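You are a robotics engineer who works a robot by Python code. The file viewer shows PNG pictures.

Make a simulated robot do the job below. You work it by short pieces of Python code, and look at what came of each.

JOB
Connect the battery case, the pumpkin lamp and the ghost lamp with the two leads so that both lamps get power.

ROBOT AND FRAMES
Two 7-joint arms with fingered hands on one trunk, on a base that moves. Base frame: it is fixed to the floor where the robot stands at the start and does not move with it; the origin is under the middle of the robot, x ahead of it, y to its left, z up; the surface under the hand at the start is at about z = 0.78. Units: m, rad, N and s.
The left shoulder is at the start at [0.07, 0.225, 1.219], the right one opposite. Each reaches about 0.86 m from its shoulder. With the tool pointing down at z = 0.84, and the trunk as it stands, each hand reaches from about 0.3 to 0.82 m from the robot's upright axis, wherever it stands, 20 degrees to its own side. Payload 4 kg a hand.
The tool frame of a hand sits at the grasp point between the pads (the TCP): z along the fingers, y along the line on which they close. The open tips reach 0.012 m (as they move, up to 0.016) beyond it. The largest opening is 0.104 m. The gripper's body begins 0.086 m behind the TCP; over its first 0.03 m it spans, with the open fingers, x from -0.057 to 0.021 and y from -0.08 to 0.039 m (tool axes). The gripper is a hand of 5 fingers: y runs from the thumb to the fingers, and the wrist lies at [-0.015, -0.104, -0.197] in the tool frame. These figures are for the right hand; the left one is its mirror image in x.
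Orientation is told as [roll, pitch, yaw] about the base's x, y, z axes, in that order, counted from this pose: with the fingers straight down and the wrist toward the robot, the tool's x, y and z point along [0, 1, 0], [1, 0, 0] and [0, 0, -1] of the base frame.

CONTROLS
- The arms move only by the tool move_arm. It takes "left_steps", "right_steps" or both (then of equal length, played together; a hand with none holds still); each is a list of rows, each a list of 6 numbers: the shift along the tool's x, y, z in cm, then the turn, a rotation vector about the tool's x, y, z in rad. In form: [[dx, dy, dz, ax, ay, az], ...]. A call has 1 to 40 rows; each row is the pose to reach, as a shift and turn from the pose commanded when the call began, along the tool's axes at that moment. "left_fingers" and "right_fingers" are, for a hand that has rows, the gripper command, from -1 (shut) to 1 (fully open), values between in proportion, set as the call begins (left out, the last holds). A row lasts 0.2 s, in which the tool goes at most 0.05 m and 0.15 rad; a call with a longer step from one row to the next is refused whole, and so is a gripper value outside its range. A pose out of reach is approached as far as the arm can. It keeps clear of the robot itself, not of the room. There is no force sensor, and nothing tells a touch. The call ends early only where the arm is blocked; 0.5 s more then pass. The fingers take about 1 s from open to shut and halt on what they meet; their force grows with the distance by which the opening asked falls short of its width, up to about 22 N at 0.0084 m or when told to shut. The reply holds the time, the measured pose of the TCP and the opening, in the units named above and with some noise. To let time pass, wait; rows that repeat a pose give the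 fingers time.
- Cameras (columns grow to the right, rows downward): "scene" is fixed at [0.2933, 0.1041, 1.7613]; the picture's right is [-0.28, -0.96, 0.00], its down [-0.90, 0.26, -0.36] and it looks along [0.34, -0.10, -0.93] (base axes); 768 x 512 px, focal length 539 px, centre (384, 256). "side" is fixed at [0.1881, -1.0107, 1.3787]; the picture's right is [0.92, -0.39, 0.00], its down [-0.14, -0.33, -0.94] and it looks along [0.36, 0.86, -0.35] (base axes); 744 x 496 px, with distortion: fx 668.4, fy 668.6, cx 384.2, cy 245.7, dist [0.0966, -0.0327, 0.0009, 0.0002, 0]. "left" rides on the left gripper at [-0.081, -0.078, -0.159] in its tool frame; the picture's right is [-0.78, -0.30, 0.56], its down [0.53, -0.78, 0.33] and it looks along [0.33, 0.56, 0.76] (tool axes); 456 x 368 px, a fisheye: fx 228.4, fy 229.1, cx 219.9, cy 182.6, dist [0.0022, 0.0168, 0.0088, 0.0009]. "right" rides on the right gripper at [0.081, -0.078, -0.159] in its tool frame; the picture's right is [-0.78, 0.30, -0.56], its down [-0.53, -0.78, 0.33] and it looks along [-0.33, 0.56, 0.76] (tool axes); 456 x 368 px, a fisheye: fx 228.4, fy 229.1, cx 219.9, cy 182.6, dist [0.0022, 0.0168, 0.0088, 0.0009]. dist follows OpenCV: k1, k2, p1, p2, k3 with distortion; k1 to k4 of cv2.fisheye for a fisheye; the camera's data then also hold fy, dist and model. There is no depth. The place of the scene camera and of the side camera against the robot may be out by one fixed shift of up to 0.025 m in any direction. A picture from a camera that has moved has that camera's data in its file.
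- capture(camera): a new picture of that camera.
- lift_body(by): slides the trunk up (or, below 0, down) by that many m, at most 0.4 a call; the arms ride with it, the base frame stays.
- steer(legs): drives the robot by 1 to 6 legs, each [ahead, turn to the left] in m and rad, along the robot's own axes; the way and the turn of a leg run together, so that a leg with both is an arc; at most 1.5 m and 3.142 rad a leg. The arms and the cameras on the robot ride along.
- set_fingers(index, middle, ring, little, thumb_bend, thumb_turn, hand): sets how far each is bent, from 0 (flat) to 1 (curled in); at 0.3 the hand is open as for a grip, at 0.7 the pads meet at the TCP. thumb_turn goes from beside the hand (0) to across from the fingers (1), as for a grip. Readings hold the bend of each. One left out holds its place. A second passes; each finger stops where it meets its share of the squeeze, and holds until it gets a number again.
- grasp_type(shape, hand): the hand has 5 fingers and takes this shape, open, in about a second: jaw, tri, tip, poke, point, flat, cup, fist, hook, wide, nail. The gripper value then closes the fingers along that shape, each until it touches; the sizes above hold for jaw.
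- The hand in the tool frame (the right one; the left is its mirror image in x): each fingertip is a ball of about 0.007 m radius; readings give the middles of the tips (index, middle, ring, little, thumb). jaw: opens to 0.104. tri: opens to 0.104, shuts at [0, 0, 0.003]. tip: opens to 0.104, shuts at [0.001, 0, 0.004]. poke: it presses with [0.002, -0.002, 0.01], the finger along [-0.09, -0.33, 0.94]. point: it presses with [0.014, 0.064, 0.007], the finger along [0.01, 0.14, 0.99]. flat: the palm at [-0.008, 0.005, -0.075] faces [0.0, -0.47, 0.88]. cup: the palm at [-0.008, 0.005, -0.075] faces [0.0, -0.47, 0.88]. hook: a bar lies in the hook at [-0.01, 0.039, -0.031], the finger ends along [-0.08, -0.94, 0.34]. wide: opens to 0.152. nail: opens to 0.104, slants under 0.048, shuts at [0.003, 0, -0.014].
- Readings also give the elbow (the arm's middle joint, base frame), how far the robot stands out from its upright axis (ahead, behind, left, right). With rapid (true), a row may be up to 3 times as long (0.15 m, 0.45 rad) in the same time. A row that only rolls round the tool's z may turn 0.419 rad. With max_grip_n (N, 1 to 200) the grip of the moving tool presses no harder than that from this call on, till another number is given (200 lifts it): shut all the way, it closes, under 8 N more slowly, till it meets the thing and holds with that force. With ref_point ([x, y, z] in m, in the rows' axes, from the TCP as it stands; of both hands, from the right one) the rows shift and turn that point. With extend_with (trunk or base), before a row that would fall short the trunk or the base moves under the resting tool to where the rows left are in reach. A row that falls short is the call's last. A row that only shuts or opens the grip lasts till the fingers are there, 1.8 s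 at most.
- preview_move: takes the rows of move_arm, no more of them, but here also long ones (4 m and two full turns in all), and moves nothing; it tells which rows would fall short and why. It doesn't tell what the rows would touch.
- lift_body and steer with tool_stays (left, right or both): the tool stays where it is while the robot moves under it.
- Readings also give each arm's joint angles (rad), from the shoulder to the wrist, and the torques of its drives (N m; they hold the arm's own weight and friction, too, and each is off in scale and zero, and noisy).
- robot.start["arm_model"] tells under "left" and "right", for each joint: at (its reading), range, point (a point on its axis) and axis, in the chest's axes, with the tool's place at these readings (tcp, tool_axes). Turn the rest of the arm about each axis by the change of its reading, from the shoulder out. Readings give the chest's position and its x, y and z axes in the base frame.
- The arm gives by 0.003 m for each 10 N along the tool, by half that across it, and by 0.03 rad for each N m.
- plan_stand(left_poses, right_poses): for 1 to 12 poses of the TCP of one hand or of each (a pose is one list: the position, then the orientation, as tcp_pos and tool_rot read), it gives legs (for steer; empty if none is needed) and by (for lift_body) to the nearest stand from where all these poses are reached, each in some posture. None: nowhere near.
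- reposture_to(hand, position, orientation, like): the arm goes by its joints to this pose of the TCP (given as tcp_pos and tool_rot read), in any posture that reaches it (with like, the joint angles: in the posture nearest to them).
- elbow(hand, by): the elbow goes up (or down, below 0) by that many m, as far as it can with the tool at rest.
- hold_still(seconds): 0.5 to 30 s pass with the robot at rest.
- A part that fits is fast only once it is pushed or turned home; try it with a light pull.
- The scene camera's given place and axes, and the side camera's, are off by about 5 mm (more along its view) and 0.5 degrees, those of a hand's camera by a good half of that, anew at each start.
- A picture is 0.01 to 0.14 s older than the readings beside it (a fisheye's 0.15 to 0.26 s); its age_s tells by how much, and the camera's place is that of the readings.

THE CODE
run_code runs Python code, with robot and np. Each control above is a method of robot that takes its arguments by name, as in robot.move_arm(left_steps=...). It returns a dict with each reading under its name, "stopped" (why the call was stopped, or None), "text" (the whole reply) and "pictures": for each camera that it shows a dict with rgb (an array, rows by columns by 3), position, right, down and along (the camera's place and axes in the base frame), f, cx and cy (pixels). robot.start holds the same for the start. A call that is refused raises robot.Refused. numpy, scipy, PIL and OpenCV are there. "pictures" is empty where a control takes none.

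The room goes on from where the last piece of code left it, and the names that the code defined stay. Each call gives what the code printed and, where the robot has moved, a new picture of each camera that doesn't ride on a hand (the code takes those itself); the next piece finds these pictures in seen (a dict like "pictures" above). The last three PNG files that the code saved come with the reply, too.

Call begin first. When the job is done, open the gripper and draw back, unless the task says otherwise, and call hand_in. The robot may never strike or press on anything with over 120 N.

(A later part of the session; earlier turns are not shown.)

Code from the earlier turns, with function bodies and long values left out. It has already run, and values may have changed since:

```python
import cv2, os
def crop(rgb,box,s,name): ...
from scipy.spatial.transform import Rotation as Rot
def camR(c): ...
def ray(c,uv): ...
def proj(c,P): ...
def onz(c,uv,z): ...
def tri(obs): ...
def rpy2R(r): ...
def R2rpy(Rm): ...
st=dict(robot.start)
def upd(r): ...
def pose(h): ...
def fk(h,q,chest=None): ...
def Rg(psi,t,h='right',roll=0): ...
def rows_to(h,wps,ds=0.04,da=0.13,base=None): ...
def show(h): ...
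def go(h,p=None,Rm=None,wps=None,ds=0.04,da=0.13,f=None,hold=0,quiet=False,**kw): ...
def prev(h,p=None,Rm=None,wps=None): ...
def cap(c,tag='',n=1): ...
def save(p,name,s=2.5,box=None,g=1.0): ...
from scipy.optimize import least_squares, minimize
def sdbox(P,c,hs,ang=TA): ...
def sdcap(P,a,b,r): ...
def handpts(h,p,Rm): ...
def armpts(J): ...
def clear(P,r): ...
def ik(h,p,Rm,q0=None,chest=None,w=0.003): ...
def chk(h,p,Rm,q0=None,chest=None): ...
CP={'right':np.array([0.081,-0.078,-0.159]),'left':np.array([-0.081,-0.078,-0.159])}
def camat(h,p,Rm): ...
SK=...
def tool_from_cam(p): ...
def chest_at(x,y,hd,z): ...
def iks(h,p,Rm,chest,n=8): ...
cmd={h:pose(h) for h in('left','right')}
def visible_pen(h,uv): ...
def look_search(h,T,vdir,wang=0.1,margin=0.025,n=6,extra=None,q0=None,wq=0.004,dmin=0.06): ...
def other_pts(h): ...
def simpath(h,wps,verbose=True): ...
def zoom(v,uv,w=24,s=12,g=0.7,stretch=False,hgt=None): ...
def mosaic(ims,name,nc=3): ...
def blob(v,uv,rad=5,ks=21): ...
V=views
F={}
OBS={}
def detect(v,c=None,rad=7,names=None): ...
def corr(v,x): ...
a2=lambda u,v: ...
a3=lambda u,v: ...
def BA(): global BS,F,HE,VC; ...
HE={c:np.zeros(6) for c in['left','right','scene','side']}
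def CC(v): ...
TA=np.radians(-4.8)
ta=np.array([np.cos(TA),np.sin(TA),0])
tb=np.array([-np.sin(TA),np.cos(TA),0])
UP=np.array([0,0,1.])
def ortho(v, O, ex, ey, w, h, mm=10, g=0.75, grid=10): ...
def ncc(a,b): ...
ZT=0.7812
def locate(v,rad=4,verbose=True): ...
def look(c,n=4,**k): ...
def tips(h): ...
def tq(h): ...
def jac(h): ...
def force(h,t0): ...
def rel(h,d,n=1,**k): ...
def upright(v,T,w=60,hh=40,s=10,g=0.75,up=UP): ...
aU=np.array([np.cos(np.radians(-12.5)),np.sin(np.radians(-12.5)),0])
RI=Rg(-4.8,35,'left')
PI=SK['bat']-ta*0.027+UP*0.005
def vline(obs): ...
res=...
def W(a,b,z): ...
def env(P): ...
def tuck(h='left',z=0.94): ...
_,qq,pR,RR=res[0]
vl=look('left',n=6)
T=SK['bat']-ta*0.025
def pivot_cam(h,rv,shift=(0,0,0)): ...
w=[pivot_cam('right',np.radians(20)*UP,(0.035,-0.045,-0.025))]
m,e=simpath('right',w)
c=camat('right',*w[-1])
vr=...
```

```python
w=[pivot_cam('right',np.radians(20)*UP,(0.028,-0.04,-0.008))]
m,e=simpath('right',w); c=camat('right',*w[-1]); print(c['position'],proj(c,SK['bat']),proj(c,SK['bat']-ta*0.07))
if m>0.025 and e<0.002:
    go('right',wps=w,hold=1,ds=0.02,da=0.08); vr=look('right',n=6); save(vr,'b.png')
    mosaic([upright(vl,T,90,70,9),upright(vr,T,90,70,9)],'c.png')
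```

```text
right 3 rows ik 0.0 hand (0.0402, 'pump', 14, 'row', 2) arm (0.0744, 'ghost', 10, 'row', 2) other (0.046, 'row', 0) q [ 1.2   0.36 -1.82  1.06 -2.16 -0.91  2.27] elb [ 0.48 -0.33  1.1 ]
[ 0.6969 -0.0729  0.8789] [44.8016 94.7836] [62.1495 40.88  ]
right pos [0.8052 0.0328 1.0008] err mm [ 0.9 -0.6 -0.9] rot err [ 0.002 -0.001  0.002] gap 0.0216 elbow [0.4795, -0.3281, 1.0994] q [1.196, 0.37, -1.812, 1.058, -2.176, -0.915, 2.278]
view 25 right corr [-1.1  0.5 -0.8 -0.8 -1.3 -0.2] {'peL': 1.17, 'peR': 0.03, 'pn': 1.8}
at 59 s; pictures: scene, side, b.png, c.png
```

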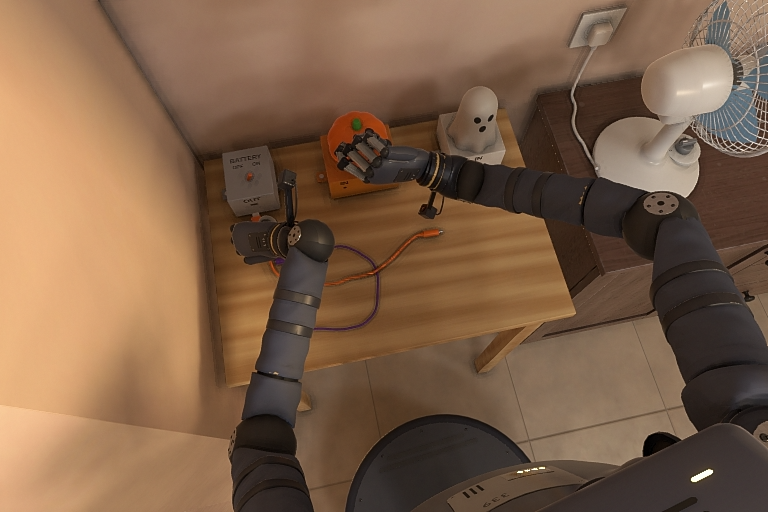

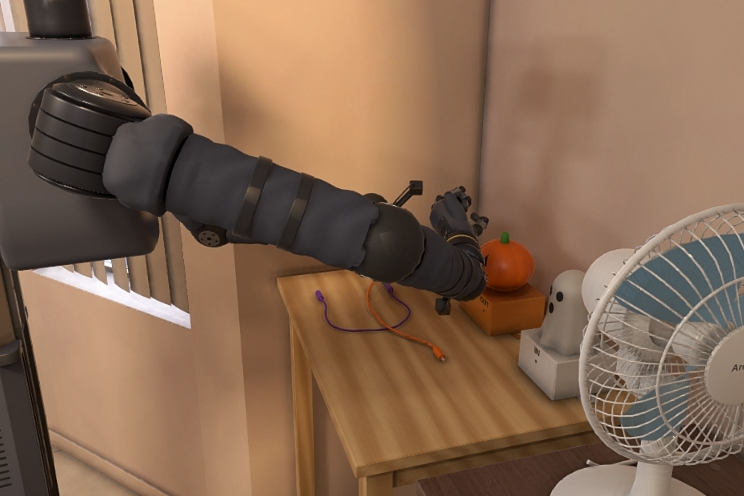

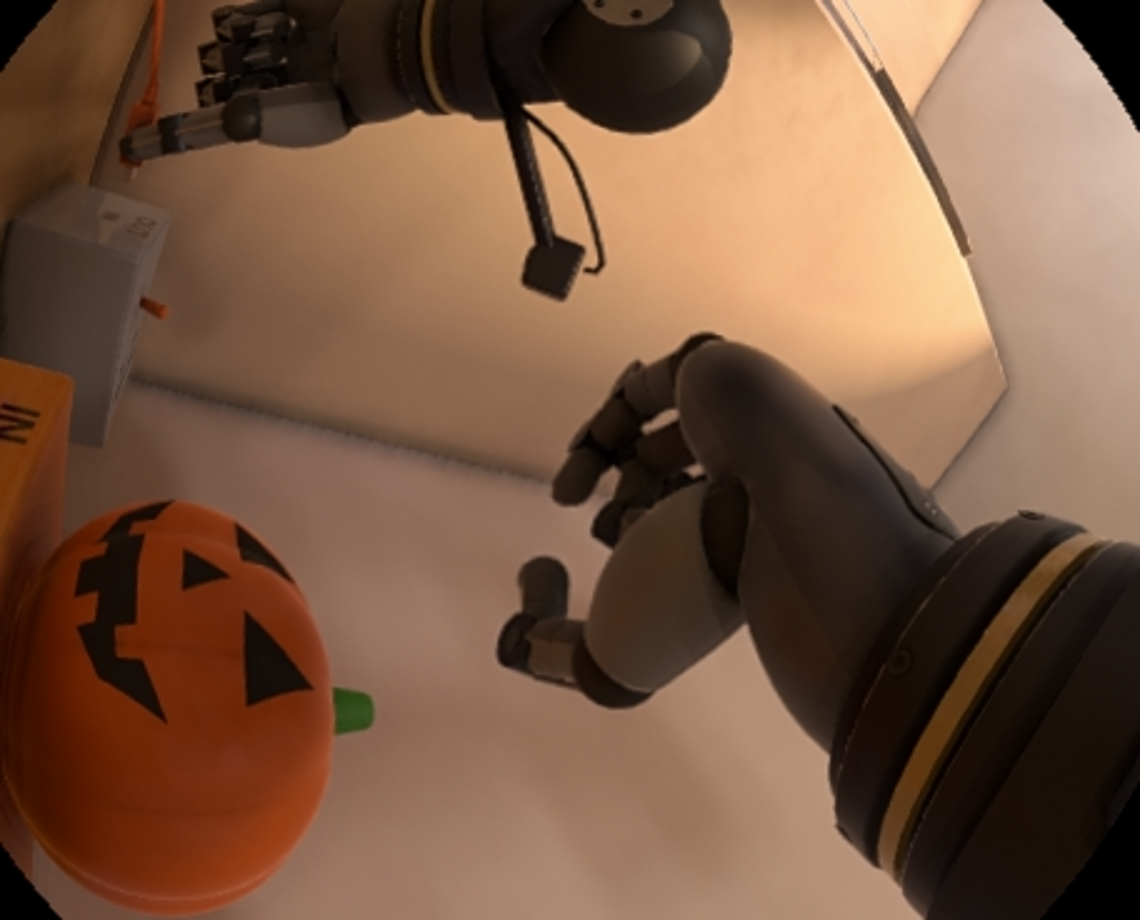

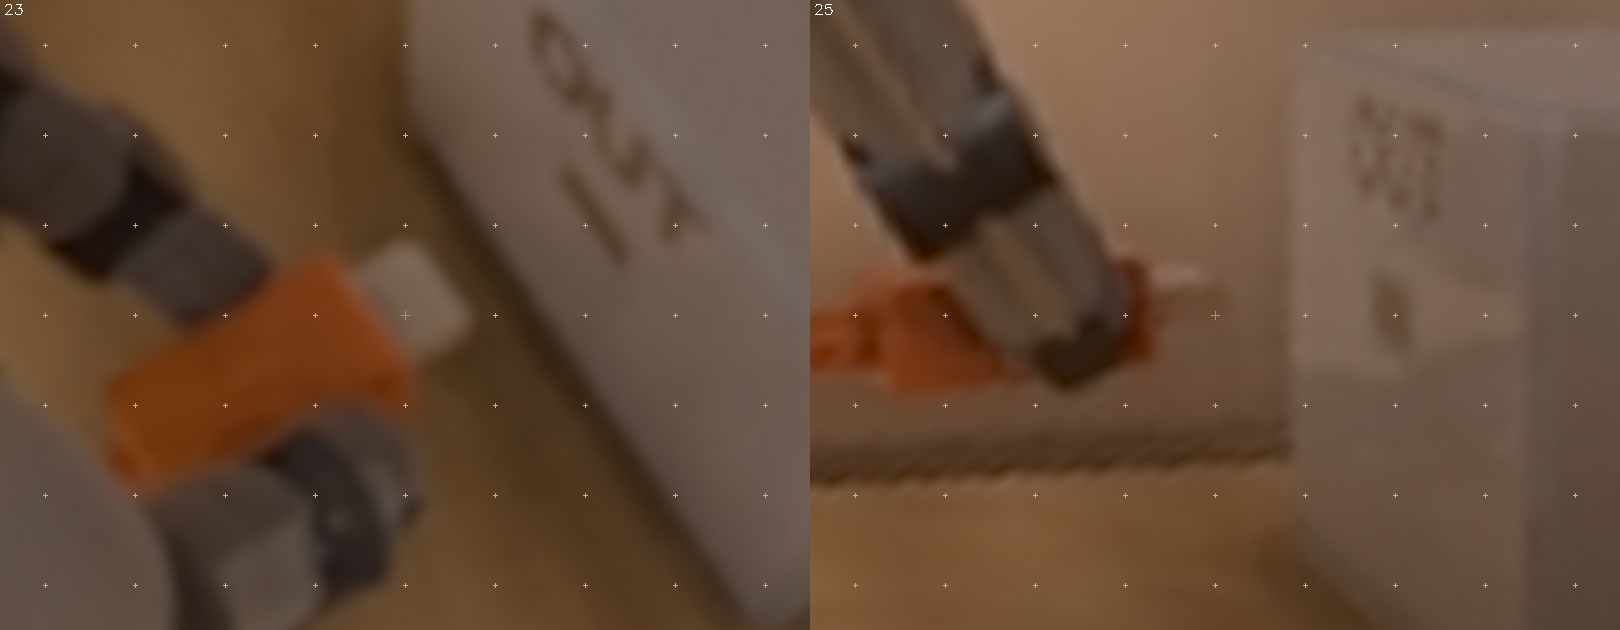

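```python
def boxedges(x0,x1,w,h):
    C=np.array([[x,y,z] for x in(x0,x1) for y in(-w/2,w/2) for z in(-h/2,h/2)])
    return [np.array([C[i],C[j]]) for i in range(8) for j in range(i) if (C[i]!=C[j]).sum()==1]
def cyledges(x0,x1,d):
    t=np.linspace(0,2*np.pi,25); return [np.c_[np.full(25,x),d/2*np.cos(t),d/2*np.sin(t)] for x in(x0,x1)]+[np.array([[x0,0,0],[x1,0,0]])]
def PR(yaw,pitch,roll): return Rot.from_euler('ZYX',[yaw,-pitch,roll],degrees=True).as_matrix()
def overlay(v,T,items,w=70,hh=50,s=12,g=0.7,up=UP,grid=0):
    c=CC(v); T=np.array(T); d=T-c['position']; D=np.linalg.norm(d); d/=D; e1=np.cross(d,up); e1/=np.linalg.norm(e1); e2=np.cross(e1,d)
    im=ortho(v,T,e1,e2,w,hh,s,g,grid=grid)
    for edges,p,Rm,col in items:
        for E in edges:
            P=p+np.array(E)@Rm.T-c['position']; P=P*(D/(P@d))[:,None]+c['position']-T
            q=np.c_[(P@e1*1000+w/2)*s,(hh/2-P@e2*1000)*s]
            cv2.polylines(im,[np.round((q-0.5)*16).astype(np.int32)],False,col,1,cv2.LINE_AA,4)
    v['_ov']=(T,e1,e2,w,hh,s)
    return im
def ovpt(v,x,y):
    T,e1,e2,w,hh,s=v['_ov']; return proj(CC(v),T+e1*(x/s-w/2)/1000+e2*(hh/2-y/s)/1000)
USB=boxedges(-0.030,0,0.017,0.011)+boxedges(0,0.008,0.012,0.0045)
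SLOT=boxedges(0,1e-6,0.013,0.0053); RS=PR(-4.8,0,0)
p0=np.array([0.6935,-0.054,ZT+0.0055])+aU*0.014
mosaic([overlay(V[i],p0-aU*0.01,[(USB,p0,PR(-12.5,0,0),(0,255,255))],50,36,11) for i in (1,15,17,16,18,9)],'a.png')
def plug_from_tool(h,v,ptool,Rtool):
    p,Rm=tool_est(v); return p+Rm@ptool,Rm@Rtool
def tool_est(v):
    h=v['cam']; c=corr(v,VC.get(v['id'],np.zeros(6))); return tool_from_cam(c)
pt,Rt=tool_est(V[19]); ptool=Rt.T@(p0-pt); Rtool=Rt.T@PR(-12.5,0,0)
pp,Rp=plug_from_tool('left',vl,ptool,Rtool); print(RS.T@(pp-SK['bat']),Rot.from_matrix(Rp).as_euler('ZYX',degrees=True))
it=[(USB,pp,Rp,(0,255,255)),(SLOT,SK['bat'],RS,(0,255,0))]
mosaic([overlay(v,SK['bat']-ta*0.028,it) for v in (vl,V[24],vr)],'b.png',2)
```

```text
[-0.0298 -0.0015 -0.0018] [-4.9698  0.2208 -0.1231]
at 59 s; pictures: a.png, b.png
```

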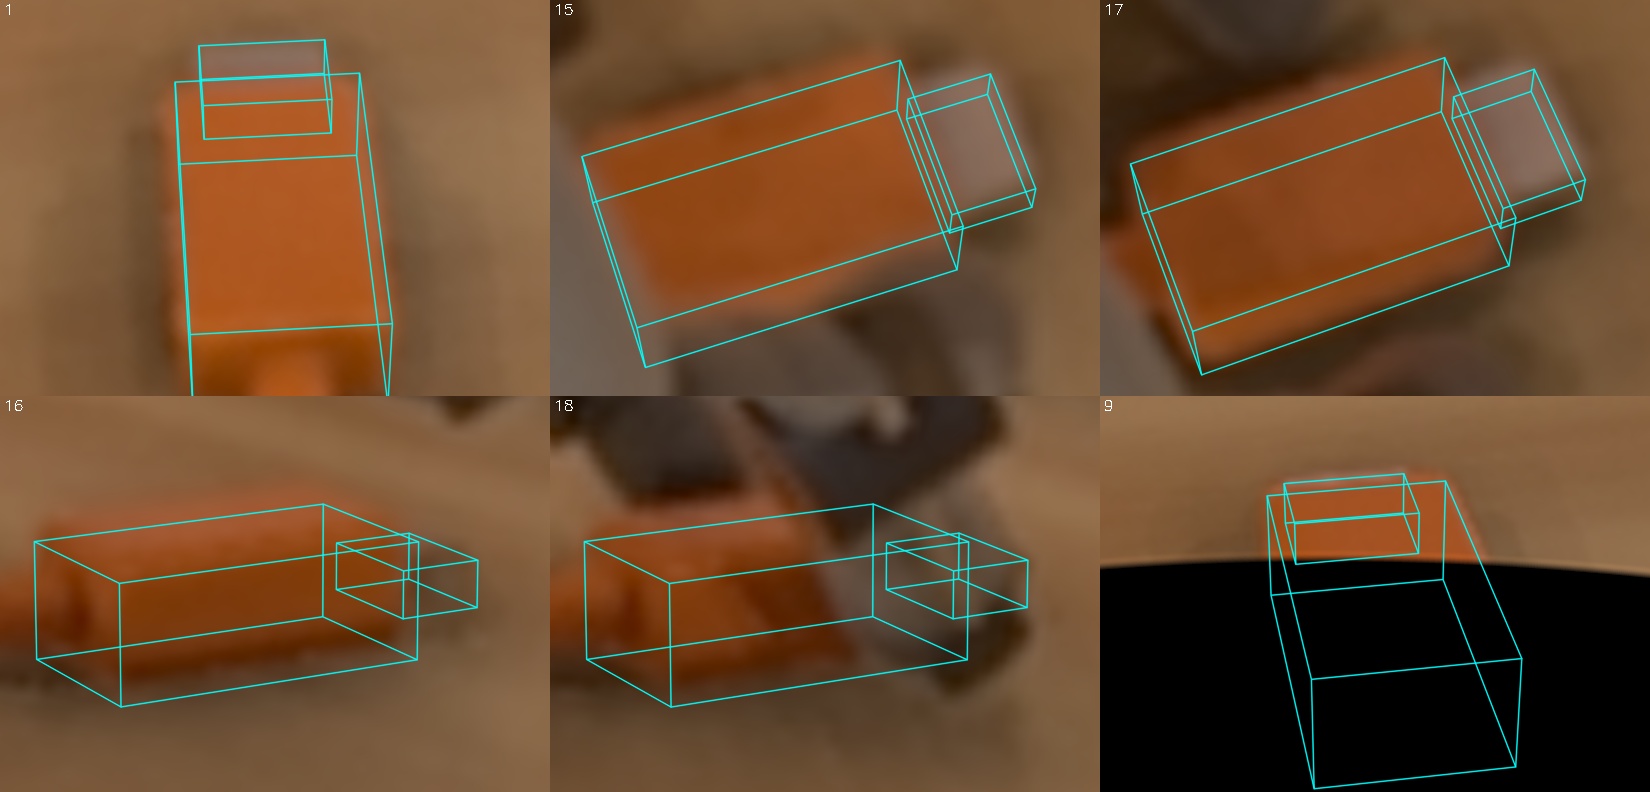

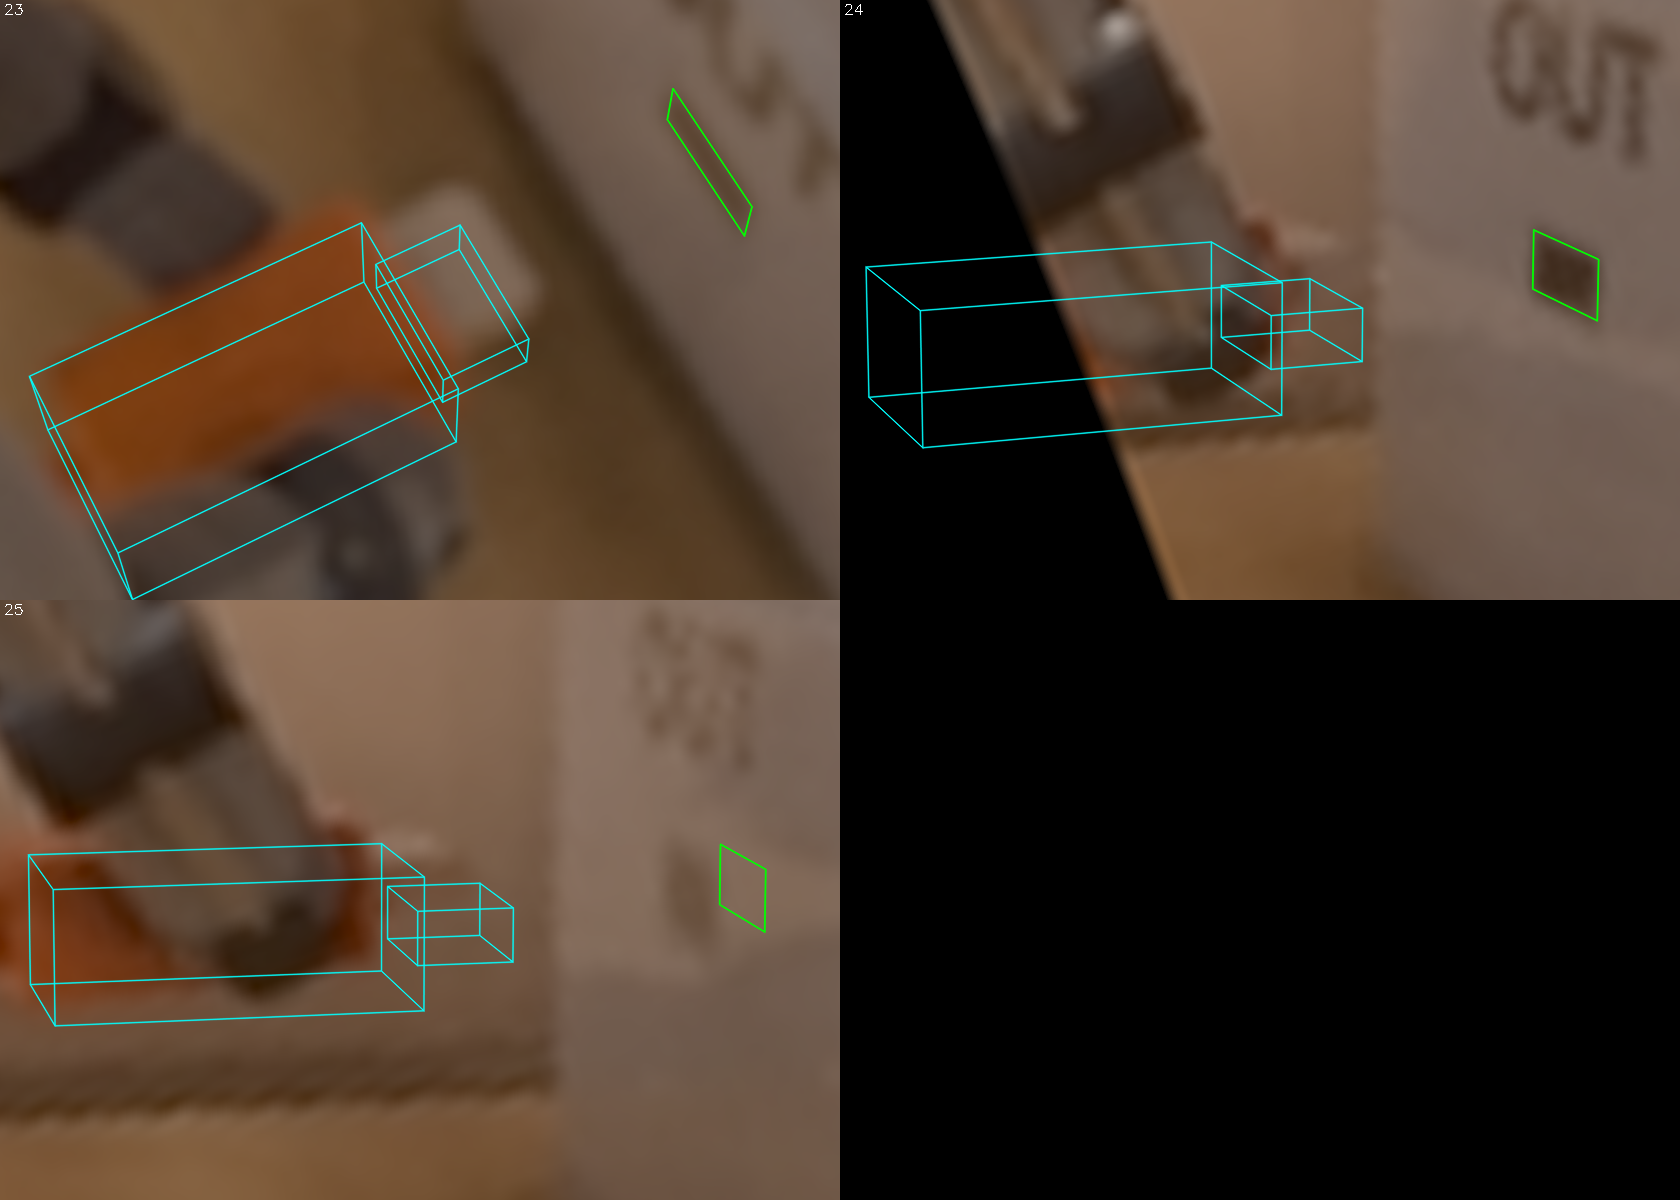

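```python
def anchor(v,obs):
    he=HE[v['cam']]; ns=list(obs)
    f=lambda x: np.r_[(proj(corr(v,he+x),[F[n] for n in ns]).reshape(-1,2)-np.array([obs[n] for n in ns])).ravel()/0.1,x/np.array([0.0008]*3+[0.002]*3)]
    VC[v['id']]=least_squares(f,np.zeros(6),x_scale=0.001).x; OBS[v['id']]=dict(obs); print('anchor',v['id'],np.round(VC[v['id']]*1000,1))
def samp(v,uv):
    uv=np.asarray(uv,np.float32); return cv2.remap(np.asarray(v['rgb'],np.float32),uv[...,0],uv[...,1],cv2.INTER_CUBIC,borderMode=cv2.BORDER_REPLICATE)
def darkc(v,uv,r=4,it=3):
    uv=np.array(uv,float); g=np.arange(-r,r+.01,0.25); X,Y=np.meshgrid(g,g); m=np.hypot(X,Y)<=r
    for i in range(it):
        I=samp(v,np.dstack([X+uv[0],Y+uv[1]]))[...,0]; bg=np.percentile(I[m],75); d=np.where(m,bg-I,0); wv=np.clip(d-0.35*d.max(),0,None)
        uv=uv+np.array([(wv*X).sum(),(wv*Y).sum()])/wv.sum()
    return uv
u=darkc(vr,ovpt(vr,692,293),4); print(u,ovpt(vr,692,293)); anchor(vr,{'bat':u})
def edge_meas(v,A,B,rng_mm=1.5):
    c=CC(v); a,b=proj(c,[A,B]); t=(b-a)/np.linalg.norm(b-a); n=np.array([-t[1],t[0]])
    pxmm=c['f']/np.linalg.norm(c['position']-A)/1000; R_=max(rng_mm*pxmm,1.0)
    s=np.arange(-R_-1,R_+1.001,0.1); pts=a+(b-a)*np.linspace(0,1,9)[:,None]
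    prof=samp(v,pts[:,None,:]+s[None,:,None]*n).mean(0)
    prof=np.log(prof+8); prof=np.c_[prof-prof.mean(1,keepdims=True),0.5*prof.mean(1)]
    g=np.linalg.norm(prof[10:]-prof[:-10],axis=1); ss=s[5:-5]; g=np.where(np.abs(ss)<=R_,g,0)
    i=g.argmax(); wv=np.clip(g-0.75*g[i],0,None)*(np.abs(ss-ss[i])<1.0); o=(wv*ss).sum()/wv.sum()
    return (a+b)/2+o*n,g[i]
def fit_edges(specs,p,Rm,prior=(3,3,3,6,6,3),iters=3,verbose=True,rng0=1.6):
    p_0,R_0=p.copy(),Rm.copy(); x=np.zeros(6)
    def ps(x): return p_0+R_0@x[:3]/1000,R_0@Rot.from_rotvec(np.radians(x[3:])).as_matrix()
    def seg(v,s,p,Rm):
        if s[0]=='cyl':
            _,x0,x1,r,side=s; a=Rm[:,0]; d=p+a*(x0+x1)/2000-CC(v)['position']; n=np.cross(a,d); n/=np.linalg.norm(n)
            return p+a*x0/1000+n*side*r/1000,p+a*x1/1000+n*side*r/1000
        if s[0]=='end':
            _,x0,r,near=s; a=Rm[:,0]; d=p+a*x0/1000-CC(v)['position']; n=np.cross(a,d); n/=np.linalg.norm(n); m=np.cross(a,n)
            if m@d*near>0: m=-m
            return p+a*x0/1000+(m*0.95+n*0.35)*r/1000,p+a*x0/1000+(m*0.95-n*0.35)*r/1000
        return p+Rm@np.array(s[0])/1000,p+Rm@np.array(s[1])/1000
    for it in range(iters):
        p,Rm=ps(x); M=[(v,s)+edge_meas(v,*seg(v,s,p,Rm),rng0 if it==0 else 1.0) for v,ss in specs for s in ss]
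        def f(x):
            p,Rm=ps(x); r=[]
            for v,s,uv,g in M:
                a,b=proj(CC(v),seg(v,s,p,Rm)); t=(b-a)/np.linalg.norm(b-a); r.append((t[0]*(uv-a)[1]-t[1]*(uv-a)[0])/0.25*min(1,g/0.06))
            return np.r_[r,x/np.array(prior)]
        s_=least_squares(f,x,loss='soft_l1'); x=s_.x
    if verbose: print('res px',np.round(s_.fun[:-6]*0.25,2),'\nstrength',np.round([m[3] for m in M],2),'\nsd',np.round(np.sqrt(np.diag(np.linalg.inv(s_.jac.T@s_.jac))),2))
    return ps(x)
def report(p,Rm,sk,L):
    tip=p+Rm[:,0]*L; e=Rot.from_matrix(RS.T@Rm).as_euler('ZYX',degrees=True)
    print('tip vs socket (along,left,up) mm',np.round(RS.T@(tip-SK[sk])*1000,2),'yaw,pitch-up,roll',np.round(e*[1,-1,1],1))
hw,hh_=9,5
USB=boxedges(-0.030,0,0.018,0.010)+boxedges(0,0.008,0.012,0.0045)
EL=[((-29,hw,hh_),(-23,hw,hh_)),((-5,hw,hh_),(-1,hw,hh_)),((0,-4,hh_),(0,4,hh_)),((-30,2,hh_),(-30,7,hh_)),((2,6,2.25),(7,6,2.25)),((8,5,2.25),(8,0,2.25)),((8,0,2.25),(8,-5,2.25)),((2,-6,-2.25),(7,-6,-2.25))]
ER=[((-28,-hw,-hh_),(-22,-hw,-hh_)),((-22,-hw,-hh_),(-18,-hw,-hh_)),((-3.5,-hw,-hh_),(-1,-hw,-hh_)),((0,-hw,-4),(0,-hw,-1)),((-29,hw,hh_),(-25,hw,hh_)),((3,6,2.25),(7,6,2.25))]
pp2=pp+RS@np.array([0.0,0.001,0.0032]); Rp2=PR(-4.8,5,0)
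pp2,Rp2=fit_edges([(vl,EL),(vr,ER)],pp2,Rp2); report(pp2,Rp2,'bat',0.008)
it=[(USB,pp2,Rp2,(0,255,255)),(SLOT,SK['bat'],RS,(0,255,0))]
mosaic([overlay(v,SK['bat']-ta*0.028,it) for v in (vl,V[24],vr)]+[overlay(vr,SK['bat']-ta*0.028,[])],'b.png',2)
```

```text
[43.4669 86.1392] [44.1108 86.2767]
anchor 25 [-1.2  2.8  0.4 -4.  -1.1 -4.7]
res px [ 0.09  0.51 -1.29  0.19 -0.69 -0.27 -0.11 -0.01 -0.01  0.09 -0.28 -1.17 -0.14  0.33] 
strength [0.25 0.15 0.2  0.21 0.21 0.21 0.22 0.18 0.35 0.32 0.1  0.15 0.31 0.24] 
sd [0.18 0.27 0.44 1.35 1.06 0.88]
tip vs socket (along,left,up) mm [-19.87   0.14   2.66] yaw,pitch-up,roll [ 4.4  3.7 -7.5]
at 59 s; pictures: b.png
```

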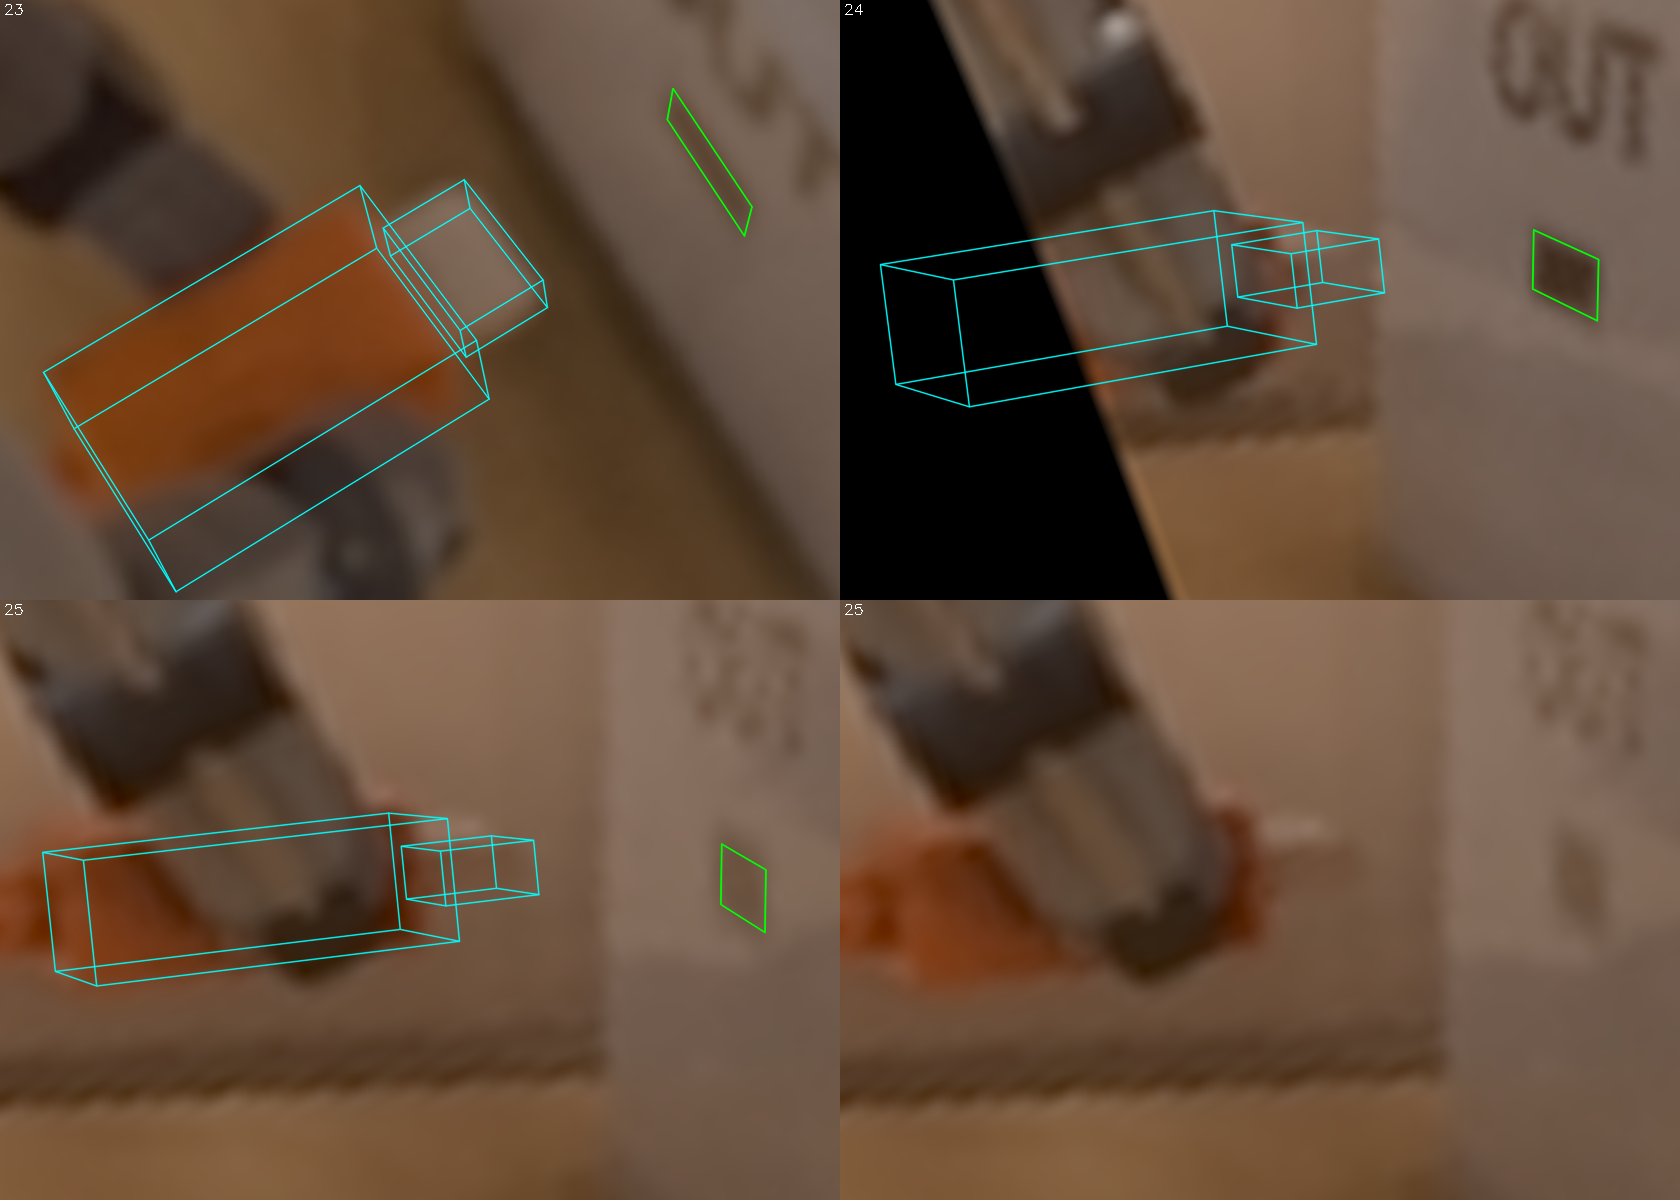

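```python
upd(robot.hold_still(seconds=1.0))
vl=look('left',n=6); vr=cap('right',n=6)
print(vr['position']-V[25]['position'],Rot.from_matrix(camR(vr)@camR(V[25]).T).as_rotvec(), np.abs(vr['rgb']-V[25]['rgb']).mean())
BAT=boxedges(0,0.1,0.086,0.068); pb=SK['bat']-UP*0.006
it=[(SLOT,SK['bat'],RS,(0,255,0)),(BAT,pb,RS,(255,255,0))]
mosaic([overlay(v,SK['bat']+ta*0.01,it,140,100,5) for v in (V[24],vr,V[8],vl)],'b.png',2)
```

```text
view 26 left corr [-0.2  1.4 -0.1 -1.8 -0.3  0.4] {'bat': 0.05}
[-0.0002 -0.0002 -0.0007] [-0.0009  0.0008 -0.0026] 4.2420387
at 60 s; pictures: scene, side, b.png
```

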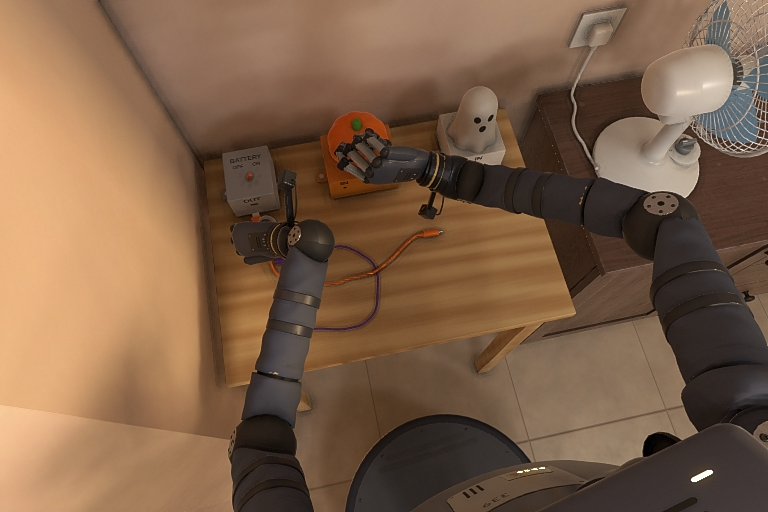

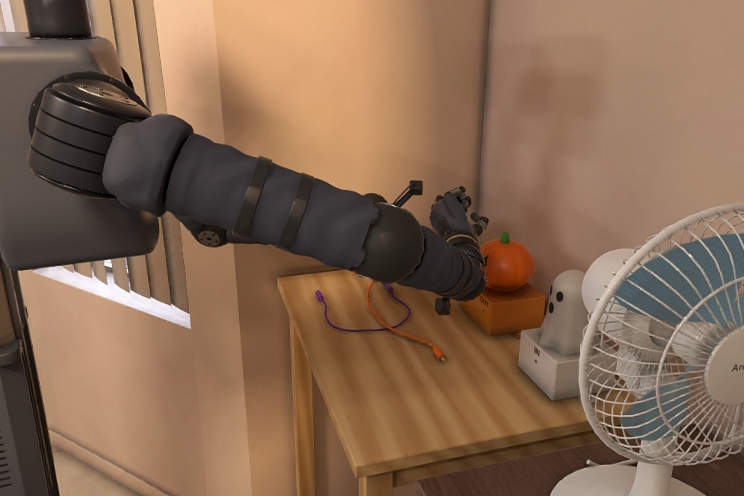

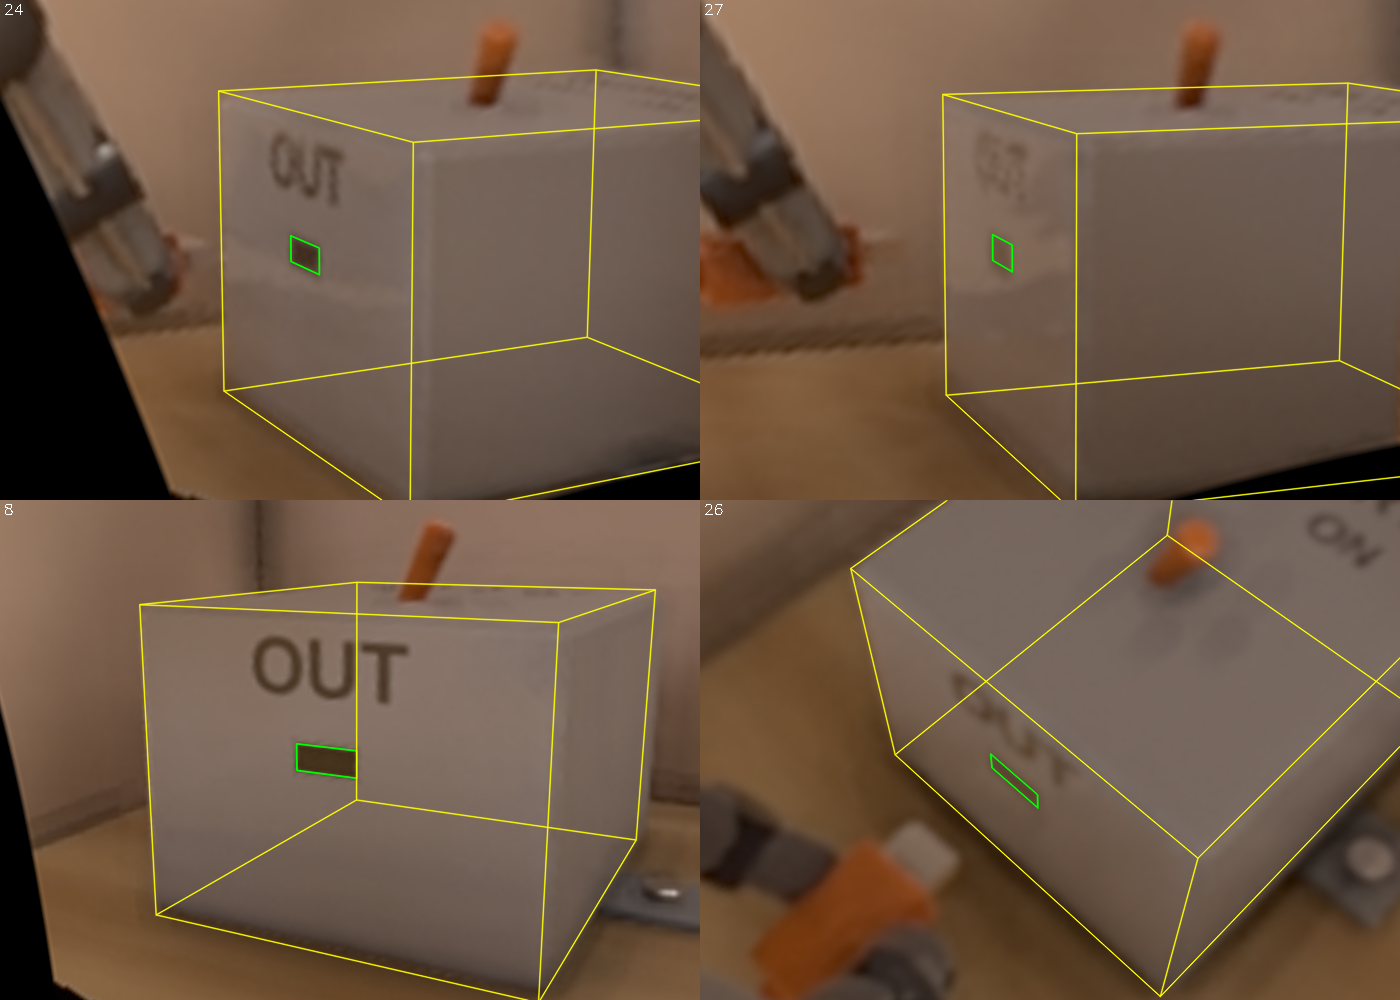

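```python
def look(c,n=5,wait=0.7,**k):
    if wait: upd(robot.hold_still(seconds=wait))
    return locate(cap(c,n=n),**k)
for n_ in ('peL','peR'): F.pop(n_,None)
for o in OBS.values():
    for n_ in ('peL','peR'): o.pop(n_,None)
def seg(v,s,p,Rm):
    C=CC(v)['position']
    if s[0]=='cyl':
        _,x0,x1,r,side=s; a=Rm[:,0]; d=p+a*(x0+x1)/2000-C; n=np.cross(a,d); n/=np.linalg.norm(n)
        return p+a*x0/1000+n*side*r/1000,p+a*x1/1000+n*side*r/1000
    if s[0]=='end':
        _,x0,r,out=s; a=Rm[:,0]; d=p+a*x0/1000-C; d/=np.linalg.norm(d); n=np.cross(a,d); n/=np.linalg.norm(n); m=np.cross(a,n)
        ai=a-d*(a@d)
        if (m@ai)*out<0: m=-m
        return p+a*x0/1000+(m*0.97+n*0.4)*r/1000,p+a*x0/1000+(m*0.97-n*0.4)*r/1000
    A,B=p+Rm@np.array(s[0])/1000,p+Rm@np.array(s[1])/1000
    if len(s)>2:
        n=np.cross(B-A,A-C); n/=np.linalg.norm(n); o=Rm@np.array(s[2],float); n*=np.sign(n@o); A=A+n*s[3]/1000; B=B+n*s[3]/1000
    return A,B
def fit_edges(specf,p,Rm,prior=(3,3,3,6,6,3),iters=4,verbose=True,rng0=1.6,d0=(),dprior=()):
    p_0,R_0=p.copy(),Rm.copy(); x=np.zeros(6+len(d0)); d0=np.array(d0,float)
    sp=lambda x:[(v,s) for v,ss in (specf(*(d0+x[6:])) if callable(specf) else specf) for s in ss]
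    def ps(x): return p_0+R_0@x[:3]/1000,R_0@Rot.from_rotvec(np.radians(x[3:6])).as_matrix()
    pr=np.r_[prior,dprior]
    for it in range(iters):
        p,Rm=ps(x); M=[edge_meas(v,*seg(v,s,p,Rm),rng0 if it==0 else 1.0) for v,s in sp(x)]
        def f(x):
            p,Rm=ps(x); r=[]
            for (v,s),(uv,g) in zip(sp(x),M):
                a,b=proj(CC(v),seg(v,s,p,Rm)); t=(b-a)/np.linalg.norm(b-a); r.append((t[0]*(uv-a)[1]-t[1]*(uv-a)[0])/0.25*min(1,g/0.08))
            return np.r_[r,x/pr]
        s_=least_squares(f,x,loss='soft_l1'); x=s_.x
    if verbose: print('res px',np.round(s_.fun[:-len(x)]*0.25,2),'\nsd',np.round(np.sqrt(np.diag(np.linalg.inv(s_.jac.T@s_.jac))),2),'dims',np.round(d0+x[6:],2))
    p,Rm=ps(x); fit_edges.last=[(v,seg(v,s,p,Rm),m[0]) for (v,s),m in zip(sp(x),M)]
    return p,Rm
def ovfit(v,T,items=(),**k):
    its=list(items)+[([np.array(sg)],np.zeros(3),np.eye(3),(0,255,255)) for vv,sg,uv in fit_edges.last if vv is v]
    im=overlay(v,T,its,**k); T,e1,e2,w,hh,s=v['_ov']; c=CC(v); d=T-c['position']; D=np.linalg.norm(d); d/=D
    for vv,sg,uv in fit_edges.last:
        if vv is v:
            r=ray(c,uv); P=c['position']+r*D/(r@d)-T; cv2.circle(im,(int((P@e1*1000+w/2)*s),int((hh/2-P@e2*1000)*s)),2,(255,255,0),-1)
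    return im
def usb_edges(L,Wd,H,ML,r=1.2):
    w,h=Wd/2-r,H/2-r; m=0.3
    E={}
    E['far_top']=lambda a,b:((a,w,h),(b,w,h),(0,1,1),r)
    E['near_top']=lambda a,b:((a,-w,h),(b,-w,h),(0,-1,1),r)
    E['near_bot']=lambda a,b:((a,-w,-h),(b,-w,-h),(0,-1,-1),r)
    E['front_top']=lambda a,b:((-r,a,h),(-r,b,h),(1,0,1),r)
    E['rear_top']=lambda a,b:((-L+r,a,h),(-L+r,b,h),(-1,0,0.2),r)
    E['rear_bot']=lambda a,b:((-L+r,a,-h),(-L+r,b,-h),(-1,0,-1),r)
    E['front_near']=lambda a,b:((-r,-w,a),(-r,-w,b),(1,-1,0),r)
    E['rear_far']=lambda a,b:((-L+r,w,a),(-L+r,w,b),(-1,1,0),r)
    E['m_far']=lambda a,b:((a,6-m,2.25-m),(b,6-m,2.25-m),(0,1,1),m)
    E['m_near']=lambda a,b:((a,-6+m,-2.25+m),(b,-6+m,-2.25+m),(0,-1,-1),m)
    E['m_tip']=lambda a,b:((ML-m,a,2.25-m),(ML-m,b,2.25-m),(1,0,0.3),m)
    return E
def specT(L,Wd,H,ML):
    E=usb_edges(L,Wd,H,ML)
    top=[E['far_top'](-27,-18),E['far_top'](-12,-3),E['front_top'](-4,4),E['m_far'](2,6),E['m_tip'](-4,4),E['m_near'](2,6)]
    return [(V[15],top),(V[17],top+[E['rear_top'](4,7),E['rear_top'](-7,-4),E['near_bot'](-27,-18),E['near_bot'](-12,-3)]),
      (V[16],[E['far_top'](-27,-18),E['far_top'](-12,-3),E['near_bot'](-27,-18),E['near_bot'](-12,-3),E['front_near'](-3,3)]),
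      (V[1],[E['far_top'](-27,-3),E['near_top'](-27,-3),E['front_top'](-4,4),E['m_tip'](-4,4)])]
pT,RT=fit_edges(specT,p0+np.array([-0.0007,0.0007,0.0015]),PR(-12.5,0,0),prior=(3,3,3,0.2,0.2,3),d0=(29.5,18,10.5,8.5),dprior=(2,2,2,2)); print(pT,Rot.from_matrix(RT).as_euler('ZYX',degrees=True))
mosaic([ovfit(V[i],pT-aU*0.01,w=50,hh=36,s=14) for i in (1,15,17,16)],'a.png',2)
```

```text
res px [ 0.22  0.67  0.2  -0.46  0.13  0.32 -0.96 -0.86  0.13 -0.07  0.06  0.19 -0.7   0.8   0.19  0.6   0.07 -0.56 -0.24 -0.07 -0.72  0.11 -0.68 -0.52
 -0.91] 
sd [0.22 0.18 0.21 0.2  0.21 0.62 0.81 0.39 0.4  0.28] dims [28.77 18.3  10.65 10.18]
[ 0.7056 -0.0563  0.7886] [-8.8528  0.0531 -0.0129]
at 60 s; pictures: a.png
```

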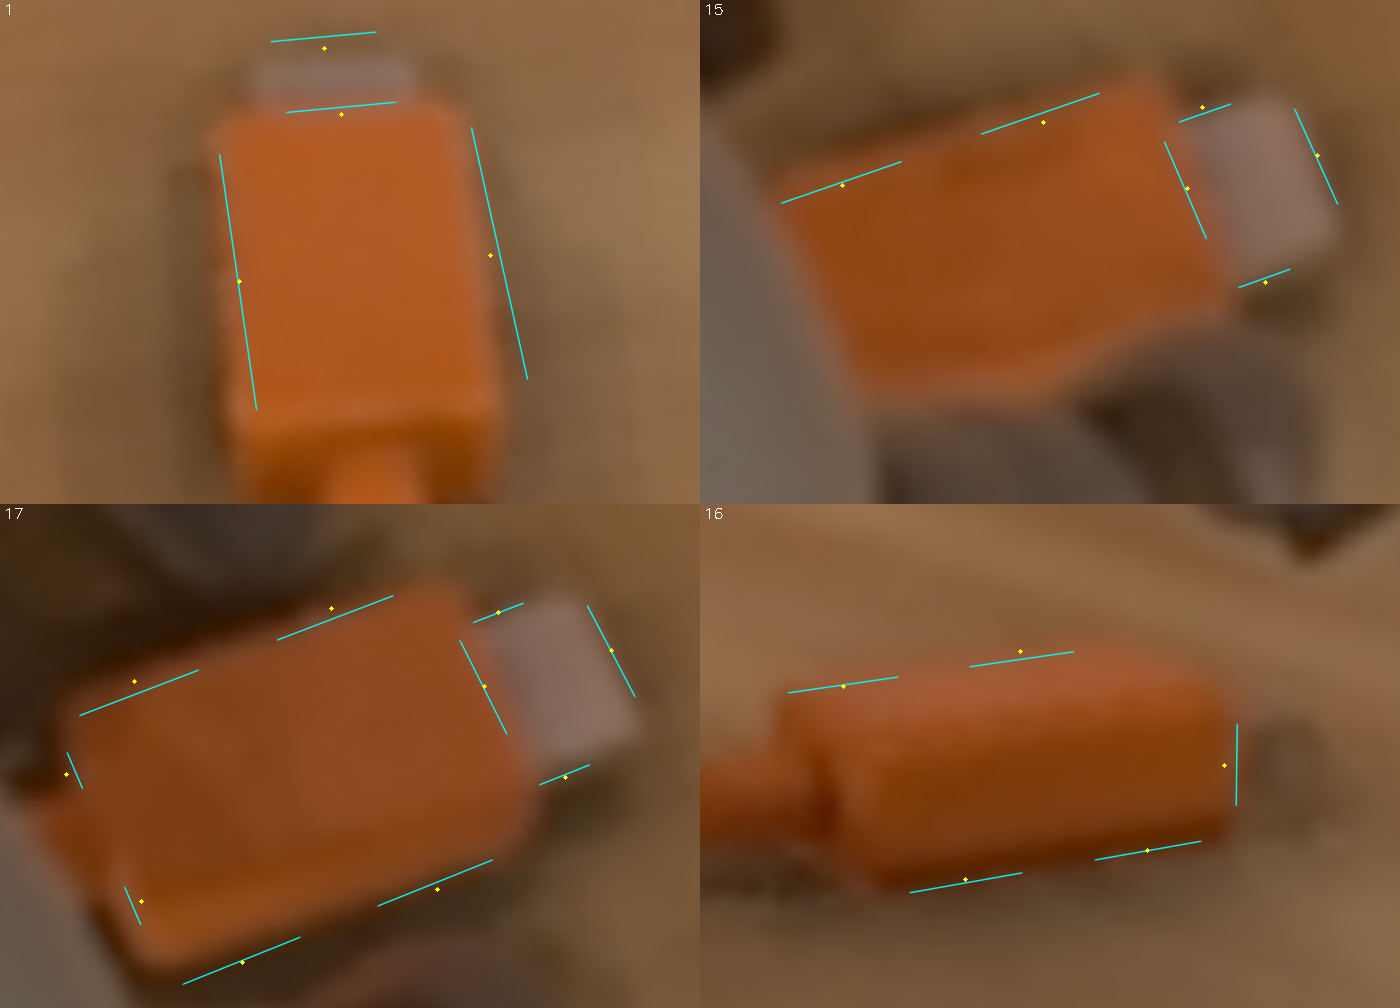

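```python
def edge_meas(v,A,B,rng_mm=1.5):
    c=CC(v); a,b=proj(c,[A,B]); t=(b-a)/np.linalg.norm(b-a); n=np.array([-t[1],t[0]])
    pxmm=c['f']/np.linalg.norm(c['position']-A)/1000; R_=max(rng_mm*pxmm,1.0)
    s=np.arange(-R_-3,R_+3.001,0.1); pts=a+(b-a)*np.linspace(0,1,9)[:,None]
    prof=samp(v,pts[:,None,:]+s[None,:,None]*n).mean(0)
    k_=18; g=np.linalg.norm(prof[k_:]-prof[:-k_],axis=1); ss=s[k_//2:-k_//2]
    i=np.where(np.abs(ss)<=R_,g,0).argmax(); wv=np.clip(g-0.8*g[i],0,None)*(np.abs(ss-ss[i])<1.2); o=(wv*ss).sum()/wv.sum()
    return (a+b)/2+np.clip(o,-R_,R_)*n,g[i]/250
pT,RT=fit_edges(specT,p0+np.array([-0.0007,0.0007,0.0015]),PR(-12.5,0,0),prior=(3,3,3,0.2,0.2,3),d0=(29.5,18,10.5,8.5),dprior=(2,2,2,2)); print(pT,Rot.from_matrix(RT).as_euler('ZYX',degrees=True))
mosaic([ovfit(V[i],pT-aU*0.01,w=50,hh=36,s=14) for i in (1,15,17,16)],'a.png',2)
```

```text
res px [-0.15  0.05  0.07 -0.1   0.1  -0.03 -0.01  0.08  0.03  0.16  0.07 -0.67  0.2  -0.21 -0.03  0.08 -0.05 -0.23  0.05 -0.09  0.09  0.18  0.04 -0.53
 -1.  ] 
sd [0.16 0.14 0.18 0.2  0.2  0.46 0.27 0.24 0.36 0.24] dims [30.2  18.17 11.42  8.98]
[ 0.7065 -0.0562  0.7881] [-12.0318   0.0299   0.0197]
at 60 s; pictures: a.png
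```

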